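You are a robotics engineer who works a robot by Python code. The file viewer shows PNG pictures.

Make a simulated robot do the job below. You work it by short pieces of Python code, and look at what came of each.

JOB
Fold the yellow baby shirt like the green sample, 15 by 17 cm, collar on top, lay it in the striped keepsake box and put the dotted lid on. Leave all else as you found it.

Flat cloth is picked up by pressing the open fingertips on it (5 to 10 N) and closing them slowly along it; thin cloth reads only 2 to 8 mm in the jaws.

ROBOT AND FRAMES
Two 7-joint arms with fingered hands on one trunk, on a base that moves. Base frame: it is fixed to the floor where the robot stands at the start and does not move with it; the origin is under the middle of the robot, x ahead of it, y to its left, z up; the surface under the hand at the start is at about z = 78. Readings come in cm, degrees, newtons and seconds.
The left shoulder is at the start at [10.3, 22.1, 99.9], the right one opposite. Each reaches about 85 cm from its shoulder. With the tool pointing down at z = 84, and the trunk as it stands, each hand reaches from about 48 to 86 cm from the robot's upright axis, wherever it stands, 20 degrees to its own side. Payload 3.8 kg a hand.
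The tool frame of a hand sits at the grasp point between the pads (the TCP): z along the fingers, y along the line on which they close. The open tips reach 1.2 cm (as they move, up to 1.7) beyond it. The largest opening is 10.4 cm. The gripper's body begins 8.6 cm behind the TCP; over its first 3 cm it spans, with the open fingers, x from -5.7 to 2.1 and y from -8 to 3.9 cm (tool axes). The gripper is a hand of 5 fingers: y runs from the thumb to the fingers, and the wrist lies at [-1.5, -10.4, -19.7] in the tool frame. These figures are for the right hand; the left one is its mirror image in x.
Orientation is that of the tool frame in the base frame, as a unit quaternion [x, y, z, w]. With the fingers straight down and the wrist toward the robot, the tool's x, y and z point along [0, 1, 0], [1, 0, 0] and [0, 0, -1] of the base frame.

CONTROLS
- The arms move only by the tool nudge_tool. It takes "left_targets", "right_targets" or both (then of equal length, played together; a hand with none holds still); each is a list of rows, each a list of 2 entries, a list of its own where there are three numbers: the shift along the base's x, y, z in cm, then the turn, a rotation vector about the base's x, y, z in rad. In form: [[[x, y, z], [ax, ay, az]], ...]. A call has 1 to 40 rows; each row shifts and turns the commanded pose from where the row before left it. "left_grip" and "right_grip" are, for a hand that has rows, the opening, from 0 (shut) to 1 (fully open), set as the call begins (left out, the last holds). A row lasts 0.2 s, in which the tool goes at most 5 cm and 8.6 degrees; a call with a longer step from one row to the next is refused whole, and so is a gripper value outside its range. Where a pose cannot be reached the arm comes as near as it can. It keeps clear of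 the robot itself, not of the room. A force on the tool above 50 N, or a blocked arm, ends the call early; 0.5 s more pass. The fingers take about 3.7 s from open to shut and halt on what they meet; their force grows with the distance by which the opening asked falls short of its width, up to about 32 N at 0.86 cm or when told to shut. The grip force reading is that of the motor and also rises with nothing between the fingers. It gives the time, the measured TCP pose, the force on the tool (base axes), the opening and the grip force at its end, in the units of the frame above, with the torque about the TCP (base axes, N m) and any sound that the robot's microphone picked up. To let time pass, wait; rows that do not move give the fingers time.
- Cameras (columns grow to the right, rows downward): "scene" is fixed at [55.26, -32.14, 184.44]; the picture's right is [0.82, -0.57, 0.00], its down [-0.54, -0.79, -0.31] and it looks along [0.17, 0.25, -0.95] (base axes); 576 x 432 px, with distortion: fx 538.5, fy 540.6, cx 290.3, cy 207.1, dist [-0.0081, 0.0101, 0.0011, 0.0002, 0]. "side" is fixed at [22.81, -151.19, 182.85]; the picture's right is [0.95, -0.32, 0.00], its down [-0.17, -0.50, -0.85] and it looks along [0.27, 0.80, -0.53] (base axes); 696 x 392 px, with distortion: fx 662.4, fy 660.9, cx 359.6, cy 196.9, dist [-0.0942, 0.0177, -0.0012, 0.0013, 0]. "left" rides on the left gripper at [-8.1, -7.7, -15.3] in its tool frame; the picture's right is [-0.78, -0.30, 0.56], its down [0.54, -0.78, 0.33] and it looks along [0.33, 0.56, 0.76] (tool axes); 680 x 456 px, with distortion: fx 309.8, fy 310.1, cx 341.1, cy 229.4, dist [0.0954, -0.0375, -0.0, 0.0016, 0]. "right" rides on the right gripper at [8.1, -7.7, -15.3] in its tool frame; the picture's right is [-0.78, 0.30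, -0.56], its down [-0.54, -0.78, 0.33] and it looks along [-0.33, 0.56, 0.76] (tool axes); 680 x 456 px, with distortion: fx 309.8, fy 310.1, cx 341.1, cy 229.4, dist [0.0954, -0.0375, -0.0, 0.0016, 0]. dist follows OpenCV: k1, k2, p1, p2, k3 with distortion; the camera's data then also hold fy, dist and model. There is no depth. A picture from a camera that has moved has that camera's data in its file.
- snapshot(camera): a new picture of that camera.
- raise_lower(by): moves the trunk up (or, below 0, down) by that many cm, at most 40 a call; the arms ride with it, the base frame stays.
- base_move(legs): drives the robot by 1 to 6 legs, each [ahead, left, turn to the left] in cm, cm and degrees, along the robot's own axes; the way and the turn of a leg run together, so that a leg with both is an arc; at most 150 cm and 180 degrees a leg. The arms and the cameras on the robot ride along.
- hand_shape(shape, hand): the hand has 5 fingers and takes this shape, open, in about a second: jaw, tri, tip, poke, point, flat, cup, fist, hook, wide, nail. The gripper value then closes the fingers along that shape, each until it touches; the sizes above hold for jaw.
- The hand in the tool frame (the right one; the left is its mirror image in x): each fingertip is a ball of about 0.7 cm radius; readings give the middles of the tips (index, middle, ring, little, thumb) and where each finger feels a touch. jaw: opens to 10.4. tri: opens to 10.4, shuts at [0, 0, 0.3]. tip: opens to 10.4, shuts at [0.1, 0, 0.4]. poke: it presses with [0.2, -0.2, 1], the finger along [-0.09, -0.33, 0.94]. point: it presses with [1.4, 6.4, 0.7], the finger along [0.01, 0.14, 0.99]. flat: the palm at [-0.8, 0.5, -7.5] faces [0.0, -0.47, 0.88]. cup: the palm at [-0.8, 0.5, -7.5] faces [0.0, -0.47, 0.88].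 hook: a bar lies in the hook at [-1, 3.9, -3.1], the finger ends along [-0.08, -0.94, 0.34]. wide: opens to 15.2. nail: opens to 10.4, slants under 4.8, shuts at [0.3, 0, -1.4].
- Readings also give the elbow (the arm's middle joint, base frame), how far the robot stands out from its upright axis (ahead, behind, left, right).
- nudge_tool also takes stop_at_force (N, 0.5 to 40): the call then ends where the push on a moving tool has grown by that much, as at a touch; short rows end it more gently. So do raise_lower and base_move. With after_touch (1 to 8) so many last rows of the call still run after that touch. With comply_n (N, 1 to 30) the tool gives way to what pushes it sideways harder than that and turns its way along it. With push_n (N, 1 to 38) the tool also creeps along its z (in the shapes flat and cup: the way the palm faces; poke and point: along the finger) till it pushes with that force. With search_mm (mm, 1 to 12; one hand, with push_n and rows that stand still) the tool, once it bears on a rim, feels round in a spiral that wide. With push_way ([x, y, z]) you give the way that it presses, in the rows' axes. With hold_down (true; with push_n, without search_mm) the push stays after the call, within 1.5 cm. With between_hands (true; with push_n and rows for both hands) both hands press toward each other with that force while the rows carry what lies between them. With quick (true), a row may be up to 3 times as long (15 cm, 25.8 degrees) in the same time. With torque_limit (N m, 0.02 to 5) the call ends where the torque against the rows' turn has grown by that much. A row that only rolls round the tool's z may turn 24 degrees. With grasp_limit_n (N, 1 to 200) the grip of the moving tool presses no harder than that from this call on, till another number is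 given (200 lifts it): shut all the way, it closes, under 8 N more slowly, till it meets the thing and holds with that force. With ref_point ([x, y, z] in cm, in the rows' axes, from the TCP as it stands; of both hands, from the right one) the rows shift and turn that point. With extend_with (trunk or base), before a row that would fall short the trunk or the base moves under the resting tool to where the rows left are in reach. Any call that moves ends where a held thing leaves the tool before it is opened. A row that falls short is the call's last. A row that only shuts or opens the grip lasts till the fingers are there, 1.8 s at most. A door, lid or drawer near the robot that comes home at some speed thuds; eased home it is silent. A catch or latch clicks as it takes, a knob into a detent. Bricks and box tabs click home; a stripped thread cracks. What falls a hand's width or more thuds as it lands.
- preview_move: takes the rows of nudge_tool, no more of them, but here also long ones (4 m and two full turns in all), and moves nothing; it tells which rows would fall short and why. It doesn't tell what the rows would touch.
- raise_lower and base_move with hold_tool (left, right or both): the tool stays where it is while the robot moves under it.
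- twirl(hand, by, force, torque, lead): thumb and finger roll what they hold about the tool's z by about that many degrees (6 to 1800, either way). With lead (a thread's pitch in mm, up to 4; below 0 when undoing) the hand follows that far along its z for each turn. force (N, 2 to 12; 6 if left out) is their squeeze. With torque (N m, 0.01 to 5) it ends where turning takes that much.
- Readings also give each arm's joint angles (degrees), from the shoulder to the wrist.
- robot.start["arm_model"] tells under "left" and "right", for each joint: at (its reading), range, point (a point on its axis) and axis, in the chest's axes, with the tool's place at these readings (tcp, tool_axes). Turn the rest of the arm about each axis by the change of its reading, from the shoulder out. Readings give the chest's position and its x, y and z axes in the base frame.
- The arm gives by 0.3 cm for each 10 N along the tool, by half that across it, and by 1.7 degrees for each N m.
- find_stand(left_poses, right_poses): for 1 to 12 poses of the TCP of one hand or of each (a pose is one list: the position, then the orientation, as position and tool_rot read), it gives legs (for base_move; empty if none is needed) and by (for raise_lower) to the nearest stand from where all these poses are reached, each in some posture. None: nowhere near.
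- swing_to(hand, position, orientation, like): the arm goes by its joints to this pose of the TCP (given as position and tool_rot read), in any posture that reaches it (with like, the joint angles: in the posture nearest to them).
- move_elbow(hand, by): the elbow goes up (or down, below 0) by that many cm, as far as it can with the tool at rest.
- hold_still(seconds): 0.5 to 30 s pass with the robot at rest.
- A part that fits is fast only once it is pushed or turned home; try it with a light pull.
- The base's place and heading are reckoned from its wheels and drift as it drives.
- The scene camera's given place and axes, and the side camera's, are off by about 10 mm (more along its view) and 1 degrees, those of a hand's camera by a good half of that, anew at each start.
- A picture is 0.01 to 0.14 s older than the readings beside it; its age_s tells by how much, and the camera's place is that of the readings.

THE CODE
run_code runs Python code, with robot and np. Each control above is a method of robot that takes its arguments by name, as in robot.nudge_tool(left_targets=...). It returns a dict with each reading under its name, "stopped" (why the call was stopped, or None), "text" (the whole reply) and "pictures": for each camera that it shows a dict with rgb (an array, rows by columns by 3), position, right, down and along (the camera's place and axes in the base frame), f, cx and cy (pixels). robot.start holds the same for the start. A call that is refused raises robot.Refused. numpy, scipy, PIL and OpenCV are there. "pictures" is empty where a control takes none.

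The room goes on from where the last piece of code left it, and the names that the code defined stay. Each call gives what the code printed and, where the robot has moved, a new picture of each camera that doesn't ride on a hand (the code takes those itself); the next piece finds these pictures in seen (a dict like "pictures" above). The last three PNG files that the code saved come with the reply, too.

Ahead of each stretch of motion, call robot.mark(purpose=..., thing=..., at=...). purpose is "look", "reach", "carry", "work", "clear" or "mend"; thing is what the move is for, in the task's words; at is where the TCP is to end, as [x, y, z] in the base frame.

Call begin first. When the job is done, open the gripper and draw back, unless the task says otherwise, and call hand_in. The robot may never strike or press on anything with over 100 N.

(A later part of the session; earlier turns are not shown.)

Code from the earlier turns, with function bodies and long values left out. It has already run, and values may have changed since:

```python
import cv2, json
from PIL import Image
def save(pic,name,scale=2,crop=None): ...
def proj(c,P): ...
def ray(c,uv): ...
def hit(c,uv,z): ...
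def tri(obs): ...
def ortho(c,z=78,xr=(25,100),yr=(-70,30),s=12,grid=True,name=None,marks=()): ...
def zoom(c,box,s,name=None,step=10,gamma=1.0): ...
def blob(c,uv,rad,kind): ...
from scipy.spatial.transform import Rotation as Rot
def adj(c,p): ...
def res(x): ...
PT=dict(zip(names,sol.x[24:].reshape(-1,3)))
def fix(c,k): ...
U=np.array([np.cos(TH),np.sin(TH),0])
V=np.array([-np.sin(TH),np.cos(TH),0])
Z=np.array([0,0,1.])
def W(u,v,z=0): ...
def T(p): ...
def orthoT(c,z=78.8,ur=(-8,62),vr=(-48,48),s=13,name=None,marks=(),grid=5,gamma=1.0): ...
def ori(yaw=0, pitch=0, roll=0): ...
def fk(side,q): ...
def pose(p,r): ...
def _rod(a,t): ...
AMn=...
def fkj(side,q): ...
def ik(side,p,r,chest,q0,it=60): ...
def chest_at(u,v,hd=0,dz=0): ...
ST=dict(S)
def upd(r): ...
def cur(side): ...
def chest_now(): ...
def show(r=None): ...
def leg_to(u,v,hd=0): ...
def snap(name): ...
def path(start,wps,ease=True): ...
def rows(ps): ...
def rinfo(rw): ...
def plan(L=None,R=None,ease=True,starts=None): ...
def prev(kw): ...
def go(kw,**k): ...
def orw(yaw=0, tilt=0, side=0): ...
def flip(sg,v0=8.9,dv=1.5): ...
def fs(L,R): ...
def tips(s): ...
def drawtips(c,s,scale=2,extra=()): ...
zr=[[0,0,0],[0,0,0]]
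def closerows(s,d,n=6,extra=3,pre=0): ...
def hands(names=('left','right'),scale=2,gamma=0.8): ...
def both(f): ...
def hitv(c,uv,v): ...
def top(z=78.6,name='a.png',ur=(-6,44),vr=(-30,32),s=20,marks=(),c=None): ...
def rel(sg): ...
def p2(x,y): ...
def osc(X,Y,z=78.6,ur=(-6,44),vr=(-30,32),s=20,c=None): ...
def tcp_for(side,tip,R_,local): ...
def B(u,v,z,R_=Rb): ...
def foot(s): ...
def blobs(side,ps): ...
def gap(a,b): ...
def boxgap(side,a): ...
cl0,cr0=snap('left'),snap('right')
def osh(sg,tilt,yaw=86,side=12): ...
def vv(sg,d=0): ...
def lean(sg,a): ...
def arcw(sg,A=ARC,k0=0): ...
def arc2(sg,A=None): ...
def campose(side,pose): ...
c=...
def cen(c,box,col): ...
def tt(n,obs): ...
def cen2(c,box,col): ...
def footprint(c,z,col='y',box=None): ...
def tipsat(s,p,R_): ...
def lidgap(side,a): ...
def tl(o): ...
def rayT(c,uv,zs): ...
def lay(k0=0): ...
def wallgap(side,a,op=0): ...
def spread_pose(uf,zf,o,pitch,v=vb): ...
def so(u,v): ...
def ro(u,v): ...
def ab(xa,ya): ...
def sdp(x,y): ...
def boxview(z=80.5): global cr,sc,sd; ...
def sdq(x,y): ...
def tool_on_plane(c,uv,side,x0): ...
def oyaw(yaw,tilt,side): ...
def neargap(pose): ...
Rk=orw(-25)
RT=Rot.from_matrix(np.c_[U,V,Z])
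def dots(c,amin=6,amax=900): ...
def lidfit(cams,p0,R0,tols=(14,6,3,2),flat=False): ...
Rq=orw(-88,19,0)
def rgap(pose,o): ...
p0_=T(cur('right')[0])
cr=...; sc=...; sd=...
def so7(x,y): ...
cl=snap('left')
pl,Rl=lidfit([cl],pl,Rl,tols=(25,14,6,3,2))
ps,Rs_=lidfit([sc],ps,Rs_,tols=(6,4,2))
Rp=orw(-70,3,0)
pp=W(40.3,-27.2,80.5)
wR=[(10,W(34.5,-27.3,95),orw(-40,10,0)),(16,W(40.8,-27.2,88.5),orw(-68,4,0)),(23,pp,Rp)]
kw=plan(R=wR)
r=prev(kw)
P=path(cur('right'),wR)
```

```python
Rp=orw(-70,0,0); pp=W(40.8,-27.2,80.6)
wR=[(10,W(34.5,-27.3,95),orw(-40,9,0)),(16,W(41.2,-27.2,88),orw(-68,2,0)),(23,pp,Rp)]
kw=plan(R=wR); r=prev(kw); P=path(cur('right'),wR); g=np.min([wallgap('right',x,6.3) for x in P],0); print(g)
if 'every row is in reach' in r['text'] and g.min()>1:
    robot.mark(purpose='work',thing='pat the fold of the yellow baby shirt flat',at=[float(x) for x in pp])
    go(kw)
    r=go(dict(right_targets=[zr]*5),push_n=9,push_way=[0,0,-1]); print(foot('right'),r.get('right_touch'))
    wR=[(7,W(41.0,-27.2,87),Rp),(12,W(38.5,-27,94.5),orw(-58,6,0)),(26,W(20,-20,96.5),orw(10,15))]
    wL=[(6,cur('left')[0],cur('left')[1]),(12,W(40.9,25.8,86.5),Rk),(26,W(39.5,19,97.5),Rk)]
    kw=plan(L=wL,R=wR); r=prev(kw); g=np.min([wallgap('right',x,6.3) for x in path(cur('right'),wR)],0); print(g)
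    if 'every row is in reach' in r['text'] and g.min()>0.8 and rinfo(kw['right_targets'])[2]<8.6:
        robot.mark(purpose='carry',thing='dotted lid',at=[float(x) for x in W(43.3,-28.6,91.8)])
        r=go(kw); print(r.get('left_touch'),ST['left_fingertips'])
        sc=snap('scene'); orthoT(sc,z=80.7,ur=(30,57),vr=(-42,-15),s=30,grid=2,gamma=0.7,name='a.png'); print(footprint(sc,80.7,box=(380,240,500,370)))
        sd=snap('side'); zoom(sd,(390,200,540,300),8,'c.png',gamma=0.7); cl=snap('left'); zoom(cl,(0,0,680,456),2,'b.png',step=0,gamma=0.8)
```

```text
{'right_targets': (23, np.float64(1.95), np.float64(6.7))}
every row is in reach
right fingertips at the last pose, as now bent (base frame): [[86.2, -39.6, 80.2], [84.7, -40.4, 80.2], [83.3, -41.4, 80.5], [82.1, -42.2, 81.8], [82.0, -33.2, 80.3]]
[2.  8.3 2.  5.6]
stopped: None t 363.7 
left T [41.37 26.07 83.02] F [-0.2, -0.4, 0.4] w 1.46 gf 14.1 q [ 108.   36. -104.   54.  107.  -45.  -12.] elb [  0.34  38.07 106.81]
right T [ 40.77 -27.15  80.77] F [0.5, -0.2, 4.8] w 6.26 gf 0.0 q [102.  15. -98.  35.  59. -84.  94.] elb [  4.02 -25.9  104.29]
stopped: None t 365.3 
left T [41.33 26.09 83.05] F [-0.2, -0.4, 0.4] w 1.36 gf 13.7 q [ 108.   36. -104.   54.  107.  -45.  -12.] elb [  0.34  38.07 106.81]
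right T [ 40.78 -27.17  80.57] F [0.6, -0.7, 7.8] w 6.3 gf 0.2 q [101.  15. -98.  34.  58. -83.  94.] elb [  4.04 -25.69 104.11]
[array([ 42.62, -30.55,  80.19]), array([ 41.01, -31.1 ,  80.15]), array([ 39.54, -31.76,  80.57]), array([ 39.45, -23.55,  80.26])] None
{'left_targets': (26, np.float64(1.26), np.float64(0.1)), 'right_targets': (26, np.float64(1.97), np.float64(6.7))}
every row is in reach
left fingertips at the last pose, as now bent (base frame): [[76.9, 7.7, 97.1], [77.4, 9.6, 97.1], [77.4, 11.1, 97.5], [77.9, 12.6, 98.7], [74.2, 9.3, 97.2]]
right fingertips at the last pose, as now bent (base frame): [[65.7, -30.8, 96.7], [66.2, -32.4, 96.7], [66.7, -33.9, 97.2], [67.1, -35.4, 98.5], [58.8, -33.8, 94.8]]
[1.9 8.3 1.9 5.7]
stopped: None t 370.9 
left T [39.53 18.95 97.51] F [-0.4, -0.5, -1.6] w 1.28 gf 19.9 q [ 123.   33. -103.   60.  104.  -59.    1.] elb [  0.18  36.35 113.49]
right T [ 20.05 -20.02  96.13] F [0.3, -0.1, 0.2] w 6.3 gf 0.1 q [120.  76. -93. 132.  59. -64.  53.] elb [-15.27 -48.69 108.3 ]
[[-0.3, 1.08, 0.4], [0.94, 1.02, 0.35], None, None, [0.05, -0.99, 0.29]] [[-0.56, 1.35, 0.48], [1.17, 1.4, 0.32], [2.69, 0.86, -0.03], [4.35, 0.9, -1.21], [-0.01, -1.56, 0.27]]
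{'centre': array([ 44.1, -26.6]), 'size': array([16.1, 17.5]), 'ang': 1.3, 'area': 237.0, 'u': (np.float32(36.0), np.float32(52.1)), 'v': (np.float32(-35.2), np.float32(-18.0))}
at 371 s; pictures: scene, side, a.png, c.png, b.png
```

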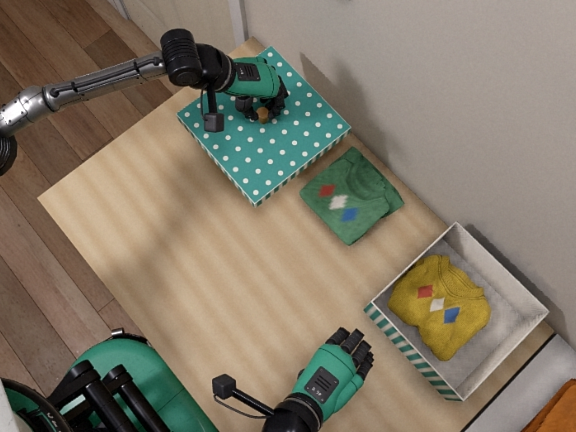

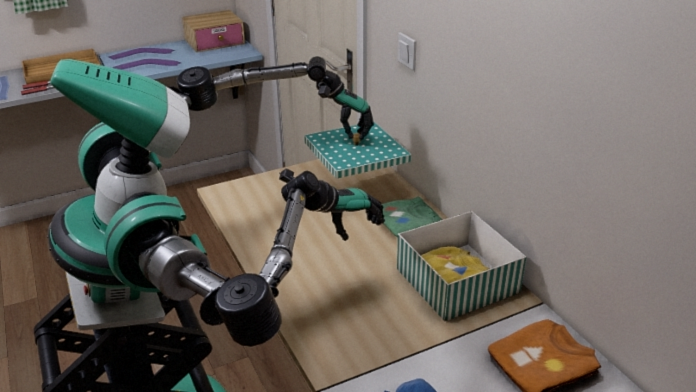

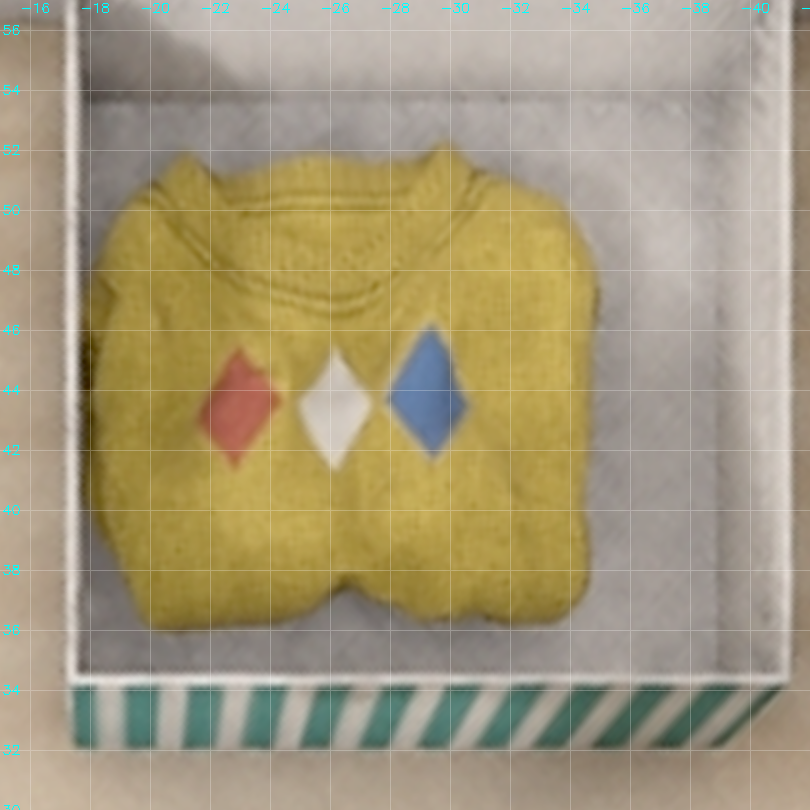

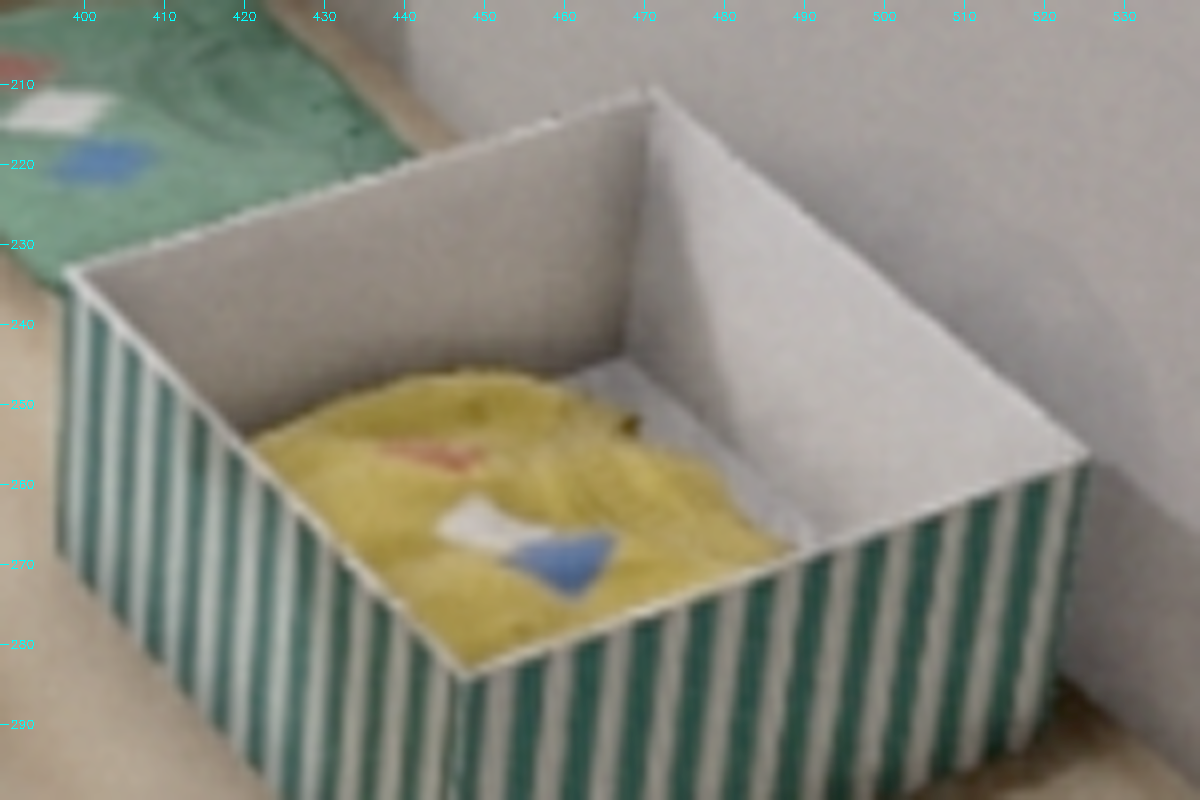

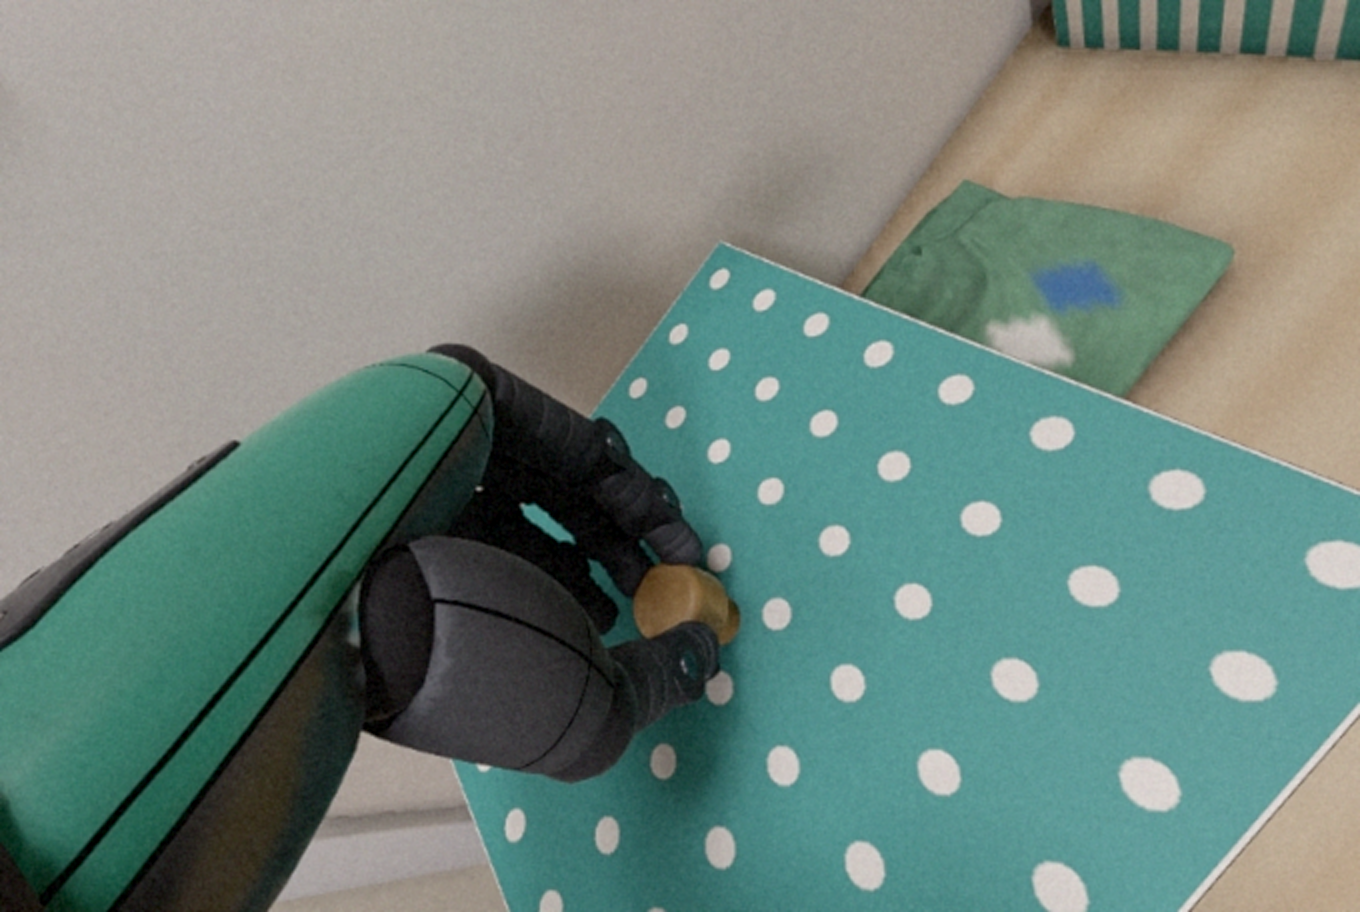

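```python
sc=snap('scene'); sd=snap('side'); cl=snap('left'); cr=snap('right')
zoom(sd,(0,0,696,392),2,'a.png',step=0,gamma=0.7)
zoom(sc,(0,0,576,432),2,'b.png',step=0,gamma=0.8)
Image.fromarray(np.hstack([cl['rgb'],cr['rgb']])).save('c.png')
p,r=cur('left')
p0=p+U*0.05+V*0.15-Z*2.56
R0=RT*Rot.from_euler('z',-2,degrees=True)
print('tcp',T(p))
pl,Rl=lidfit([cl],p0,R0)
try: ps,Rs_=lidfit([sc],p0+U*.3+Z*.2,R0)
except Exception as e: print(e)
print({k:ST[k] for k in ST if 'stands' in k or 'heading' in k or 'elbow' in k})
print(ST.keys())
```

```text
tcp [39.53 18.95 97.51]
lid [39.54 19.2  94.95] rot about u,v,z [ 1.22  0.72 -1.16] n [32] rms 0.17
lid [39.74 19.39 95.15] rot about u,v,z [ 0.77  1.13 -1.07] n [44] rms 0.1
{'left_elbow': [34.3, 20.2, 113.49], 'right_elbow': [31.59, -66.19, 108.3], 'robot x, y, heading': [6.9, -19.88, 8.3], 'stands out': [78.0, 39.0, 42.0, 56.0]}
dict_keys(['stopped', 'text', 't', 'left_position', 'left_tool_rot', 'left_wrist_force', 'left_wrist_torque', 'left_grip_width', 'left_finger_force', 'left_shape', 'left_fingertips', 'left_joint angles', 'left_elbow', 'right_position', 'right_tool_rot', 'right_wrist_force', 'right_wrist_torque', 'right_grip_width', 'right_finger_force', 'right_shape', 'right_fingertips', 'right_joint angles', 'right_elbow', 'trunk travel left (down, up)', 'robot x, y, heading', 'stands out', 'chest position', 'chest axes', 'pictures', 'arm_model', "left joints allow a turn about the tool's z of", "right joints allow a turn about the tool's z of", 'left_mean force', 'right_mean force', 'moved under the tool (ahead, left, up)', 'right_touch', 'left_touch', 'stopped in row 8 (right hand)'])
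at 371 s; pictures: a.png, b.png, c.png
```

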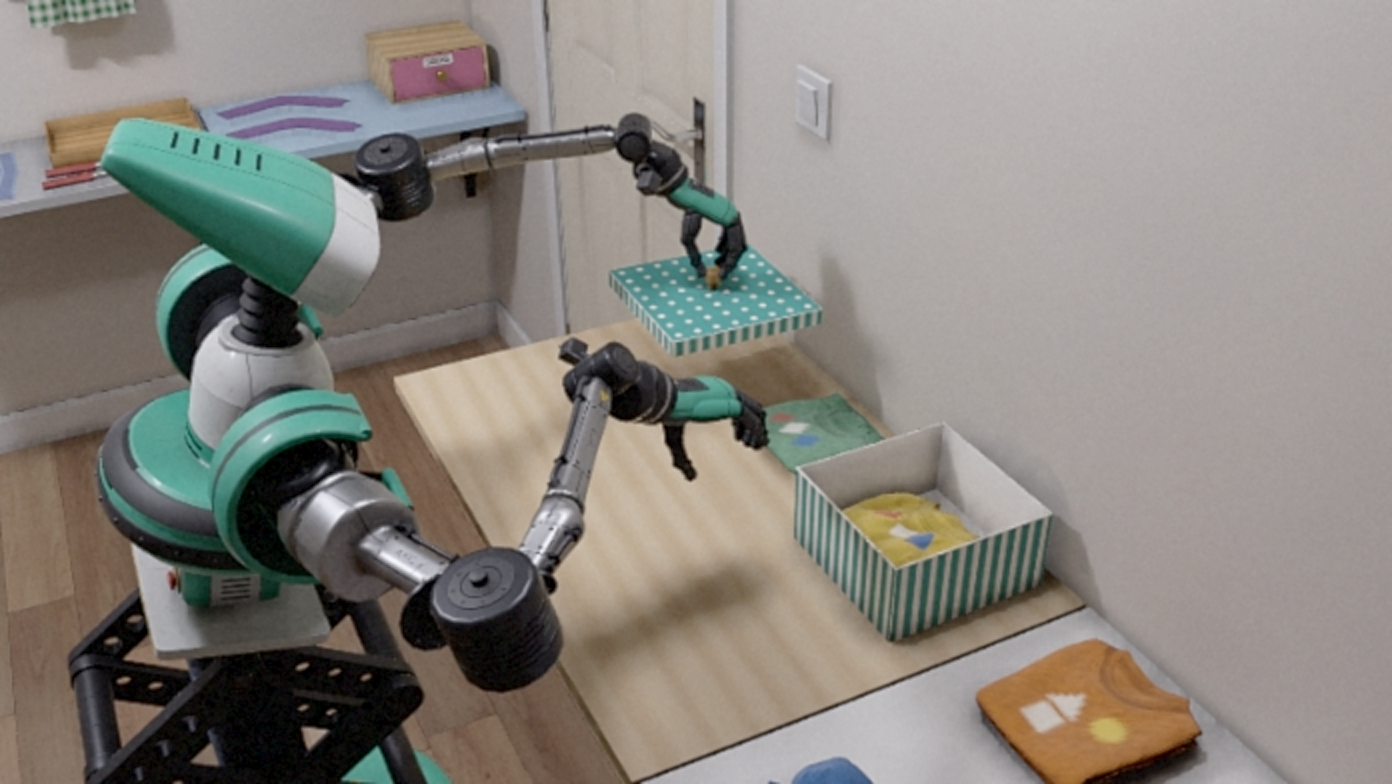

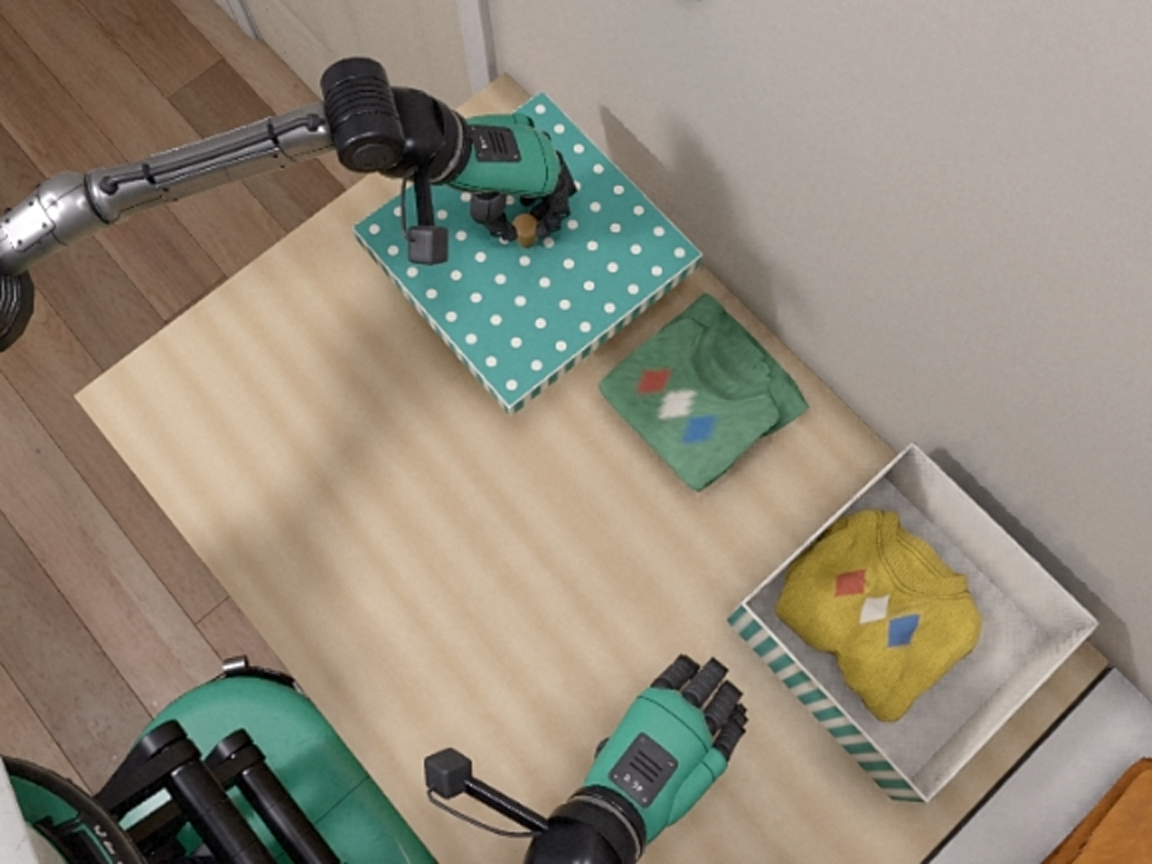

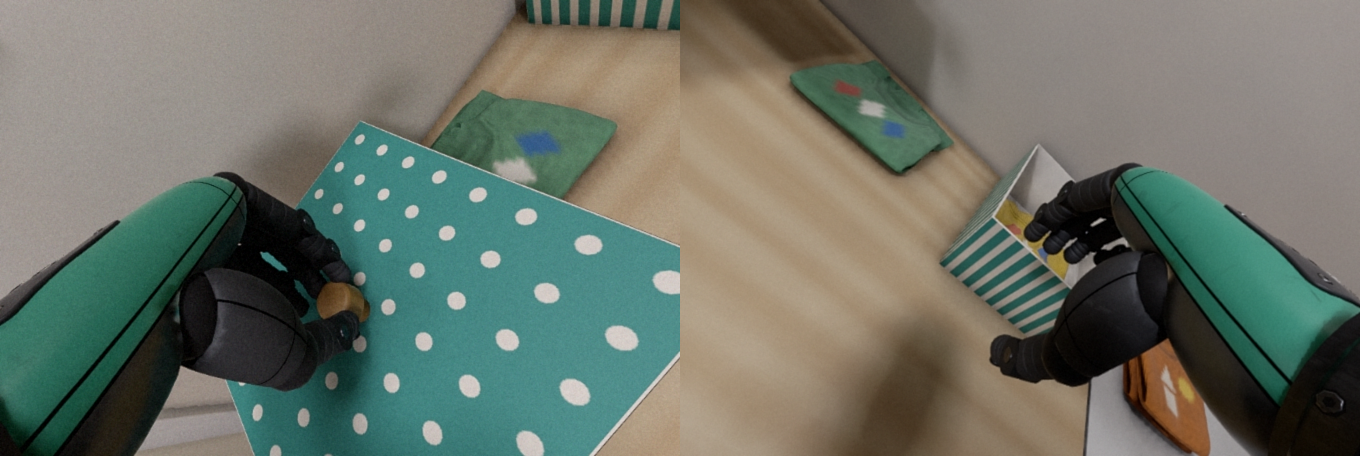

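```python
P0=robot.start['pictures']
print(P0.keys())
Image.fromarray(np.hstack([P0['left']['rgb'],P0['right']['rgb']])).save('a.png')
camvars=[k for k,v in globals().items() if isinstance(v,dict) and 'rgb' in v]
for k in camvars:
    v=globals()[k]; print(k,v['rgb'].shape,T(v['position']).round(1),np.round([np.dot(v['along'],U),np.dot(v['along'],V),v['along'][2]],2))
print(ST['left_joint angles'],ST['right_joint angles'],ST['trunk travel left (down, up)'])
```

```text
dict_keys(['scene', 'right', 'left', 'side'])
L0 (456, 680, 3) [  1.4  26.7 116.4] [ 0.59  0.25 -0.77]
sc0 (432, 576, 3) [ 13.2 -18.5 184.4] [ 0.21  0.22 -0.95]
sd0 (392, 696, 3) [ -36.5 -131.5  182.8] [ 0.39  0.75 -0.53]
c (456, 680, 3) [  8.8  20.8 103.2] [ 0.77  0.01 -0.64]
cl (456, 680, 3) [ 29.5  14.5 112.6] [ 0.66  0.06 -0.75]
cr (456, 680, 3) [  7.  -13.  108.6] [ 0.79 -0.23 -0.57]
csn (432, 576, 3) [ 13.2 -18.8 184.4] [ 0.2   0.24 -0.95]
csd (392, 696, 3) [ -36.8 -131.6  183. ] [ 0.39  0.75 -0.53]
cl0 (456, 680, 3) [ 1.2 -3.5 94.4] [ 0.36 -0.56 -0.75]
cr0 (456, 680, 3) [ 15.  -17.9  94.7] [ 0.46  0.48 -0.75]
sc (432, 576, 3) [ 13.2 -18.8 184.4] [ 0.2   0.24 -0.95]
sd (392, 696, 3) [ -36.8 -131.6  183. ] [ 0.39  0.75 -0.53]
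[122.8, 32.6, -103.1, 59.5, 104.3, -58.7, 1.3] [119.6, 75.9, -92.7, 131.9, 59.3, -63.6, 53.4] [-14.8, 30.9]
at 371 s; pictures: a.png
```

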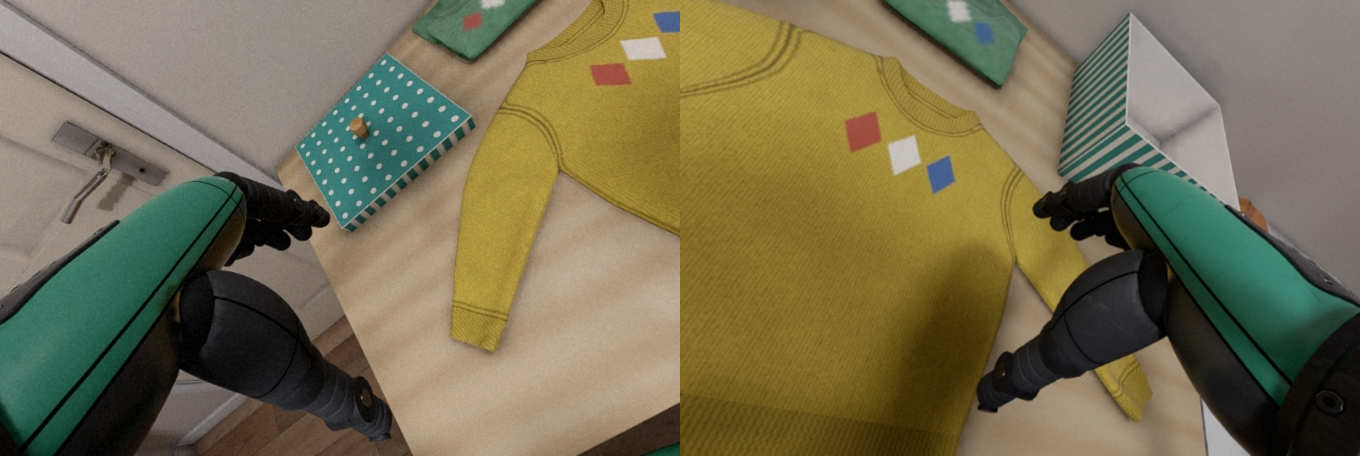

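```python
ims=[cl0['rgb'],cr0['rgb'],c['rgb'],cr['rgb']]
im=np.vstack([np.hstack(ims[:2]),np.hstack(ims[2:])]); im=(255*(im/255.)**0.6).astype(np.uint8)
Image.fromarray(im).save('a.png')
import os,glob
print(os.getcwd(),sorted(glob.glob('*.png')))
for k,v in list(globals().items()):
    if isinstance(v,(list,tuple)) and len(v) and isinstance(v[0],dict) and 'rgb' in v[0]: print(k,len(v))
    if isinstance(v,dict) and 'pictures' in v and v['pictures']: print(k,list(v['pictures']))
# reach for candidate stands
q0=np.array(ST['left_joint angles'],float)
cp,C=chest_now()
for vb in (-12,-16,-20,-24,-28,-32):
    for ub in (-32.9,-30):
        ch=(cp+V*(vb-0.76)+U*(ub+32.9),C)
        o=[]
        for z in (97.5,91.5):
            q,e,pts=ik('left',W(43.3,-28.7,z),orw(-25+1),ch,q0,it=100); o.append((round(e,2),q.round(0).tolist()))
        print(vb,ub,o)
print(AMn['left']['rng'])
```

```text
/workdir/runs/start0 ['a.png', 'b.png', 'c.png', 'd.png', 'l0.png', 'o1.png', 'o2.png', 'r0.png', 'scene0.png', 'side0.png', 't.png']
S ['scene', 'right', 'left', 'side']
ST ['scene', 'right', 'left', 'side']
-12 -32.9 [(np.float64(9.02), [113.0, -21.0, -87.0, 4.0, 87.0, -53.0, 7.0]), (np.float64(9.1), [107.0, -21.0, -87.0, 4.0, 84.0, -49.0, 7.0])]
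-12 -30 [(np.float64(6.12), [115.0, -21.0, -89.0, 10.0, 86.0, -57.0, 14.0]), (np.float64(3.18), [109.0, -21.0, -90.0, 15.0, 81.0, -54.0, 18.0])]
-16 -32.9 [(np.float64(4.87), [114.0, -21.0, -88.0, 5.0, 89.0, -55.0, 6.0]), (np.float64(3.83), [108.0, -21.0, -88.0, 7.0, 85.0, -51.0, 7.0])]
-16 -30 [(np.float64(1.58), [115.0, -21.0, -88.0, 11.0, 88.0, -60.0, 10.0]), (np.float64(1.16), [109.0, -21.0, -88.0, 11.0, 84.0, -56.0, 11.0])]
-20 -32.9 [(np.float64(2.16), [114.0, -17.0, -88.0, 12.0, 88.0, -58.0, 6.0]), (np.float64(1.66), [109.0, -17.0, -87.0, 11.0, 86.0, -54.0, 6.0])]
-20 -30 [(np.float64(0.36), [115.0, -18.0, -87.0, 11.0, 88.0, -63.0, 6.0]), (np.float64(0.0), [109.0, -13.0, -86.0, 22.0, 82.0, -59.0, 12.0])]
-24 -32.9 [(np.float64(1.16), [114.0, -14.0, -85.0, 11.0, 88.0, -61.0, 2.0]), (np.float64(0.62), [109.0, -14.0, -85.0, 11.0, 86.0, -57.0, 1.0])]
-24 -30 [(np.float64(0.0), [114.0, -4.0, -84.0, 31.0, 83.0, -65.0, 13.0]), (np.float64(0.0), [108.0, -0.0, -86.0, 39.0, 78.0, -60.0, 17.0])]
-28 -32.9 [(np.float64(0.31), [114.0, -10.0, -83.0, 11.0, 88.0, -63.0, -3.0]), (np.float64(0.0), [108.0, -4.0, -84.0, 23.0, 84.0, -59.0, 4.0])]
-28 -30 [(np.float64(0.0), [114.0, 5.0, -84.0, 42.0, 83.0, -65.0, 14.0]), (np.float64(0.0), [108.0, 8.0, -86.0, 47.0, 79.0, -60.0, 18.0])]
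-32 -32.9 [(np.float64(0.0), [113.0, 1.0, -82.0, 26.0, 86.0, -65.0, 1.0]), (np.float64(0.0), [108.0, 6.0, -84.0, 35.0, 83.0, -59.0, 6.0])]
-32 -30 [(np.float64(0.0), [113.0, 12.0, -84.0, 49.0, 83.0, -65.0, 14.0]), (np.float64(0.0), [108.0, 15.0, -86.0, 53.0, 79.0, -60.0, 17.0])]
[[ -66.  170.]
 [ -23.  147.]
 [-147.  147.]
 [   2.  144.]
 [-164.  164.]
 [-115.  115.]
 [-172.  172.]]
at 371 s; pictures: a.png
```

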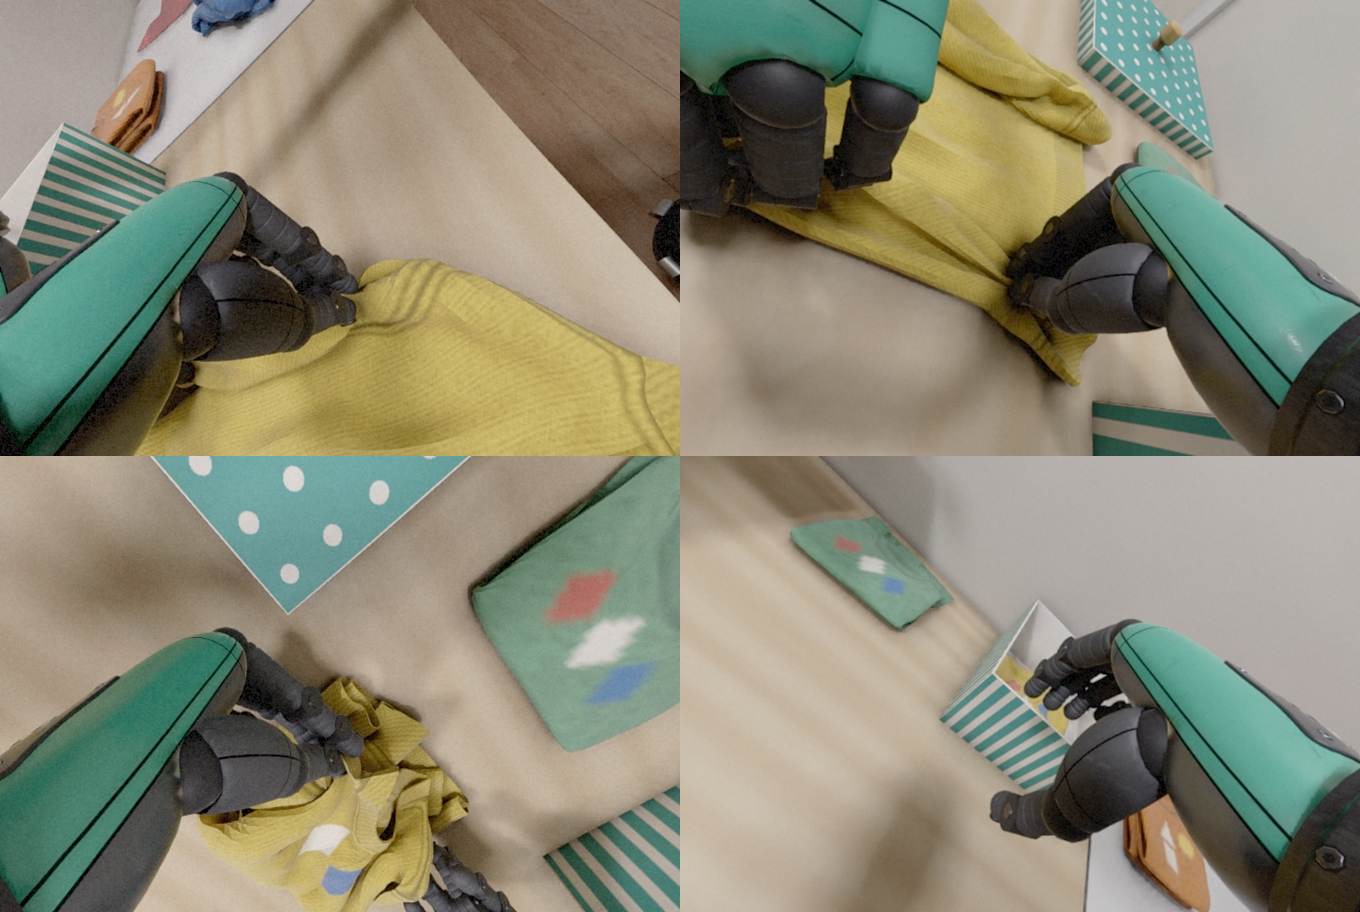

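```python
a=orthoT(cl0,z=0,ur=(-80,20),vr=(-160,20),s=7,grid=10,gamma=0.6,name='a.png')
b=orthoT(sc,z=20,ur=(-50,20),vr=(-60,60),s=8,grid=10,gamma=0.6,name='b.png')
for px in [(415,0),(680,0),(680,200),(550,0)]:
    print(px,T(hit(cl0,px,0)).round(0),T(hit(cl0,px,30)).round(0))
```

```text
(415, 0) [ -24. -165.    0.] [ -16. -114.   30.]
(680, 0) [-69. -79.   0.] [-46. -55.  30.]
(680, 200) [-35. -31.   0.] [-24. -23.  30.]
(550, 0) [ -53. -109.    0.] [-35. -76.  30.]
at 371 s; pictures: a.png, b.png
```

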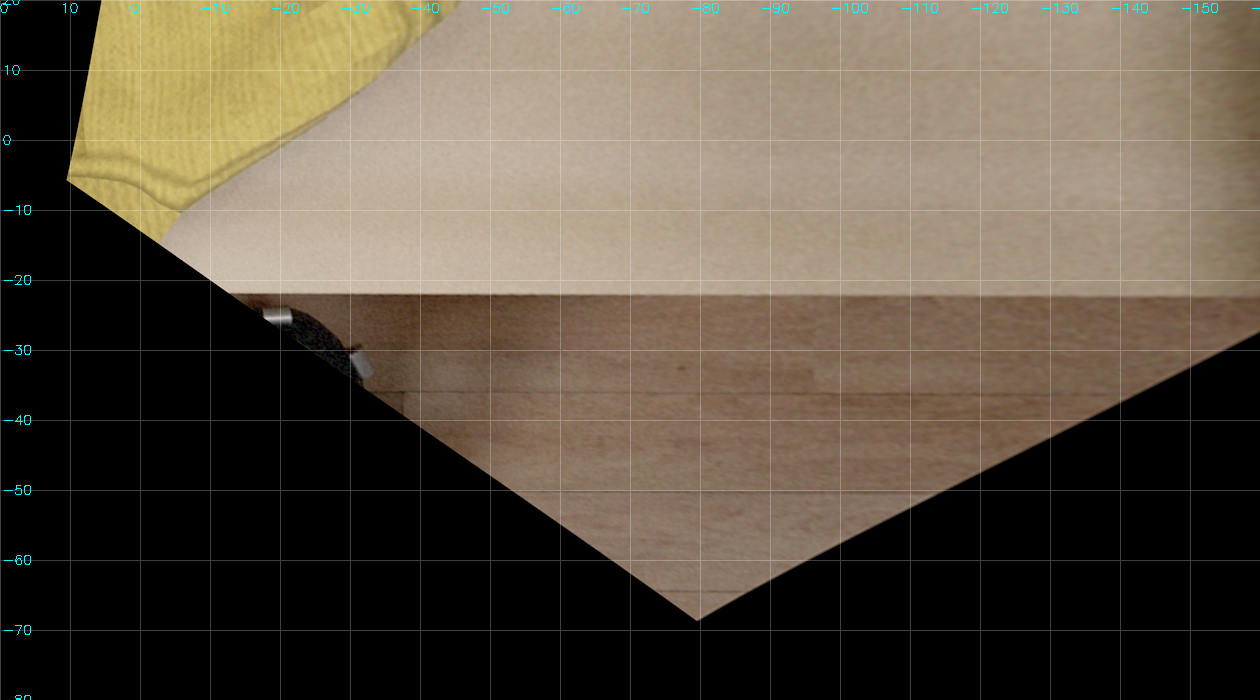

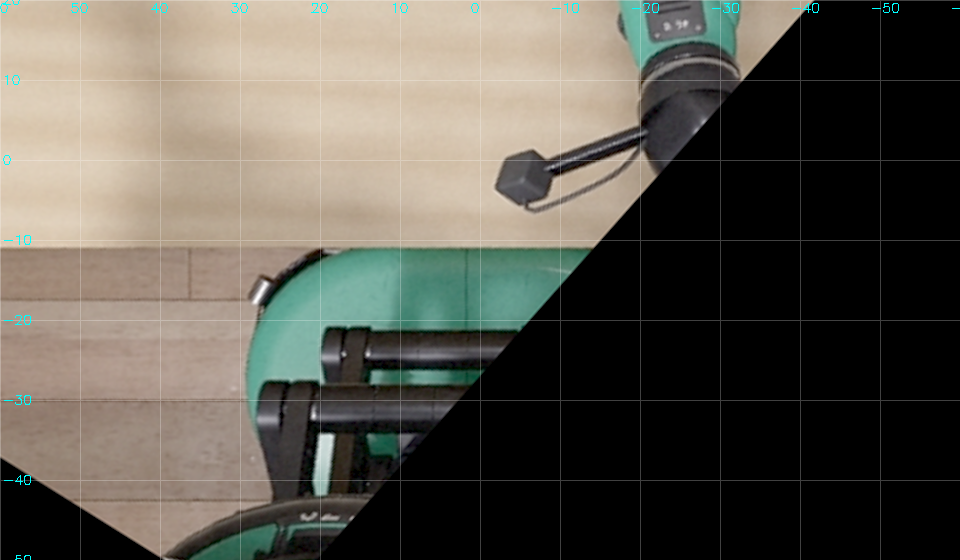

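```python
robot.mark(purpose='carry',thing='dotted lid',at=[float(x) for x in W(43.25,-28.65,91.7).round(1)])
lg=leg_to(-32.9,-35,0); print(lg)
r=upd(robot.base_move(legs=[lg])); show(r)
sc=snap('scene'); sd=snap('side'); cl=snap('left'); cr=snap('right')
p,r_=cur('left'); print('tcp',T(p), np.degrees((r_*orw(-25).inv()).as_rotvec()))
p0=p+V*0.25-Z*2.56; R0=RT*Rot.from_euler('z',-1,degrees=True)
pl,Rl=lidfit([cl],p0,R0)
ps,Rs_=lidfit([sc],p0+U*.2+V*.2+Z*.2,R0)
Image.fromarray(np.hstack([cl['rgb'],cr['rgb']])).save('c.png')
```

```text
[0.01, -35.76, 0.2]
stopped: None t 373.8 
left T [ 39.75 -16.44  97.53] F [-0.2, -0.4, -1.5] w 1.28 gf 20.0 q [ 123.   33. -103.   60.  104.  -59.    1.] elb [  0.22   0.76 113.5 ]
right T [ 20.52 -55.59  96.12] F [0.4, 0.0, 0.2] w 6.3 gf 0.1 q [120.  76. -93. 132.  59. -64.  54.] elb [-14.54 -84.5  108.29]
tcp [ 39.75 -16.44  97.53] [-0.11  0.34  0.56]
lid [ 39.74 -16.22  94.94] rot about u,v,z [ 1.21  0.74 -0.76] n [32] rms 0.18
lid [ 39.84 -16.41  95.35] rot about u,v,z [ 0.77  1.19 -0.83] n [36] rms 0.15
at 374 s; pictures: scene, side, c.png
```

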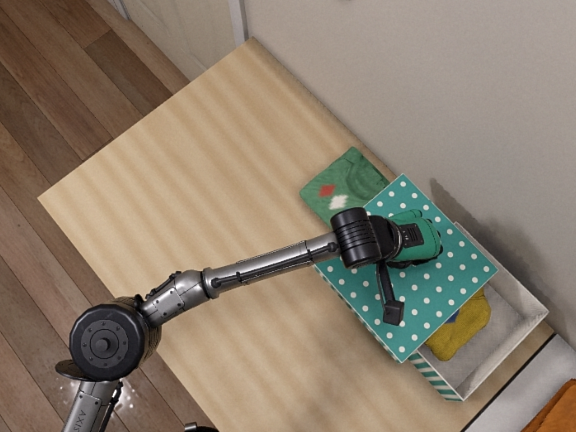

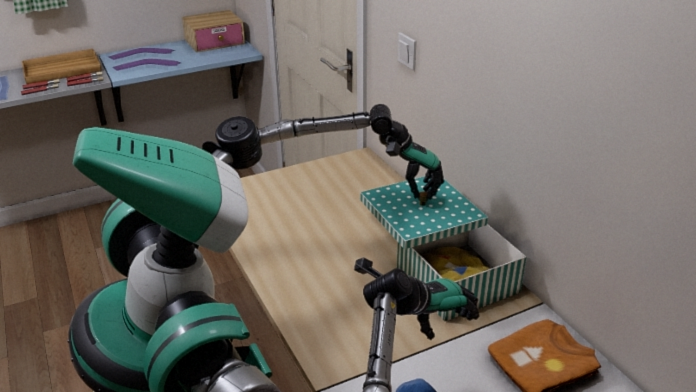

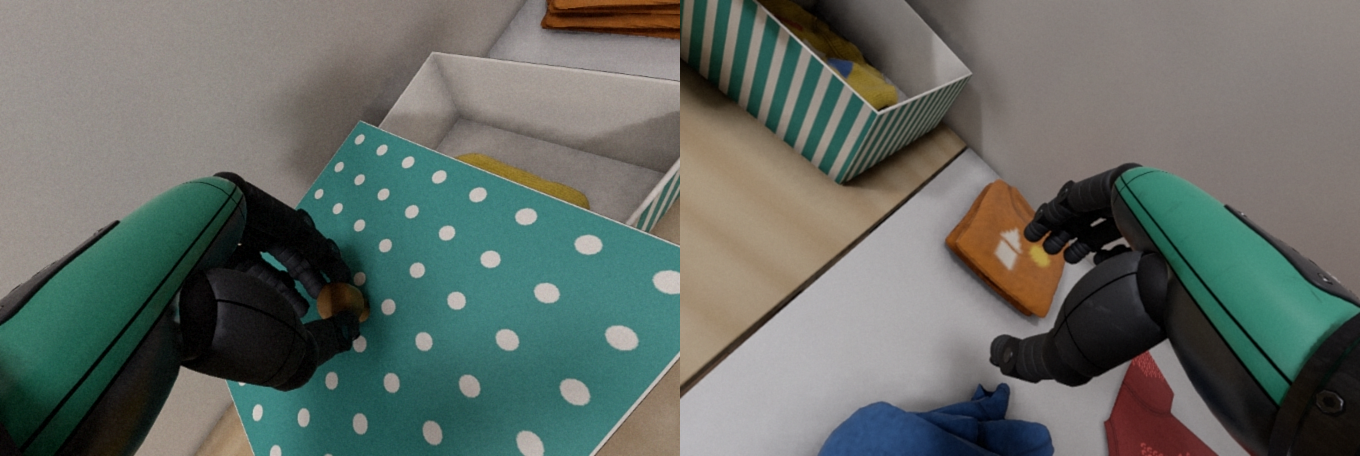

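```python
BC=[PT[k] for k in('bFL','bFR','bNR','bNL')]
print([T(b).round(2) for b in BC])
def lidcorners(p,R,h=11.45,dz=0): return [p+R.apply([a*h,b*h,dz]) for a,b in((1,1),(1,-1),(-1,-1),(-1,1))]
def overlay(c,polys,box,s,name,gamma=0.7):
    x0,y0,x1,y1=box; im=cv2.resize(c['rgb'][y0:y1,x0:x1],None,fx=s,fy=s,interpolation=cv2.INTER_CUBIC); im=(255*(im/255.)**gamma).astype(np.uint8)
    for P,col in polys:
        P=list(P)+[P[0]]
        for a,b in zip(P[:-1],P[1:]):
            q=proj(c,np.array([a+(b-a)*t for t in np.linspace(0,1,25)]))
            for x,y in q:
                if np.isfinite(x) and abs(x)<3000 and abs(y)<3000: cv2.circle(im,(int(round((x-x0+0.5)*s)),int(round((y-y0+0.5)*s))),1,col,-1)
    if name: Image.fromarray(im).save(name)
    return im
overlay(cl,[(BC,(255,0,0)),(lidcorners(pl,Rl),(255,0,255))],(340,30,680,270),4,'a.png')
overlay(sc,[(BC,(255,0,0)),(lidcorners(ps,Rs_),(255,0,255))],(300,160,576,420),5,'b.png')
overlay(sd,[(BC,(255,0,0)),(lidcorners(ps,Rs_),(255,0,255)),(lidcorners(ps,Rs_,dz=-2.5),(255,255,0))],(350,170,540,320),7,'c.png')
```

```text
[array([ 54.58, -17.43,  89.16]), array([ 54.6 , -39.42,  89.15]), array([ 32.54, -39.49,  89.14]), array([ 32.55, -17.4 ,  89.16])]
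at 374 s; pictures: a.png, b.png, c.png
```

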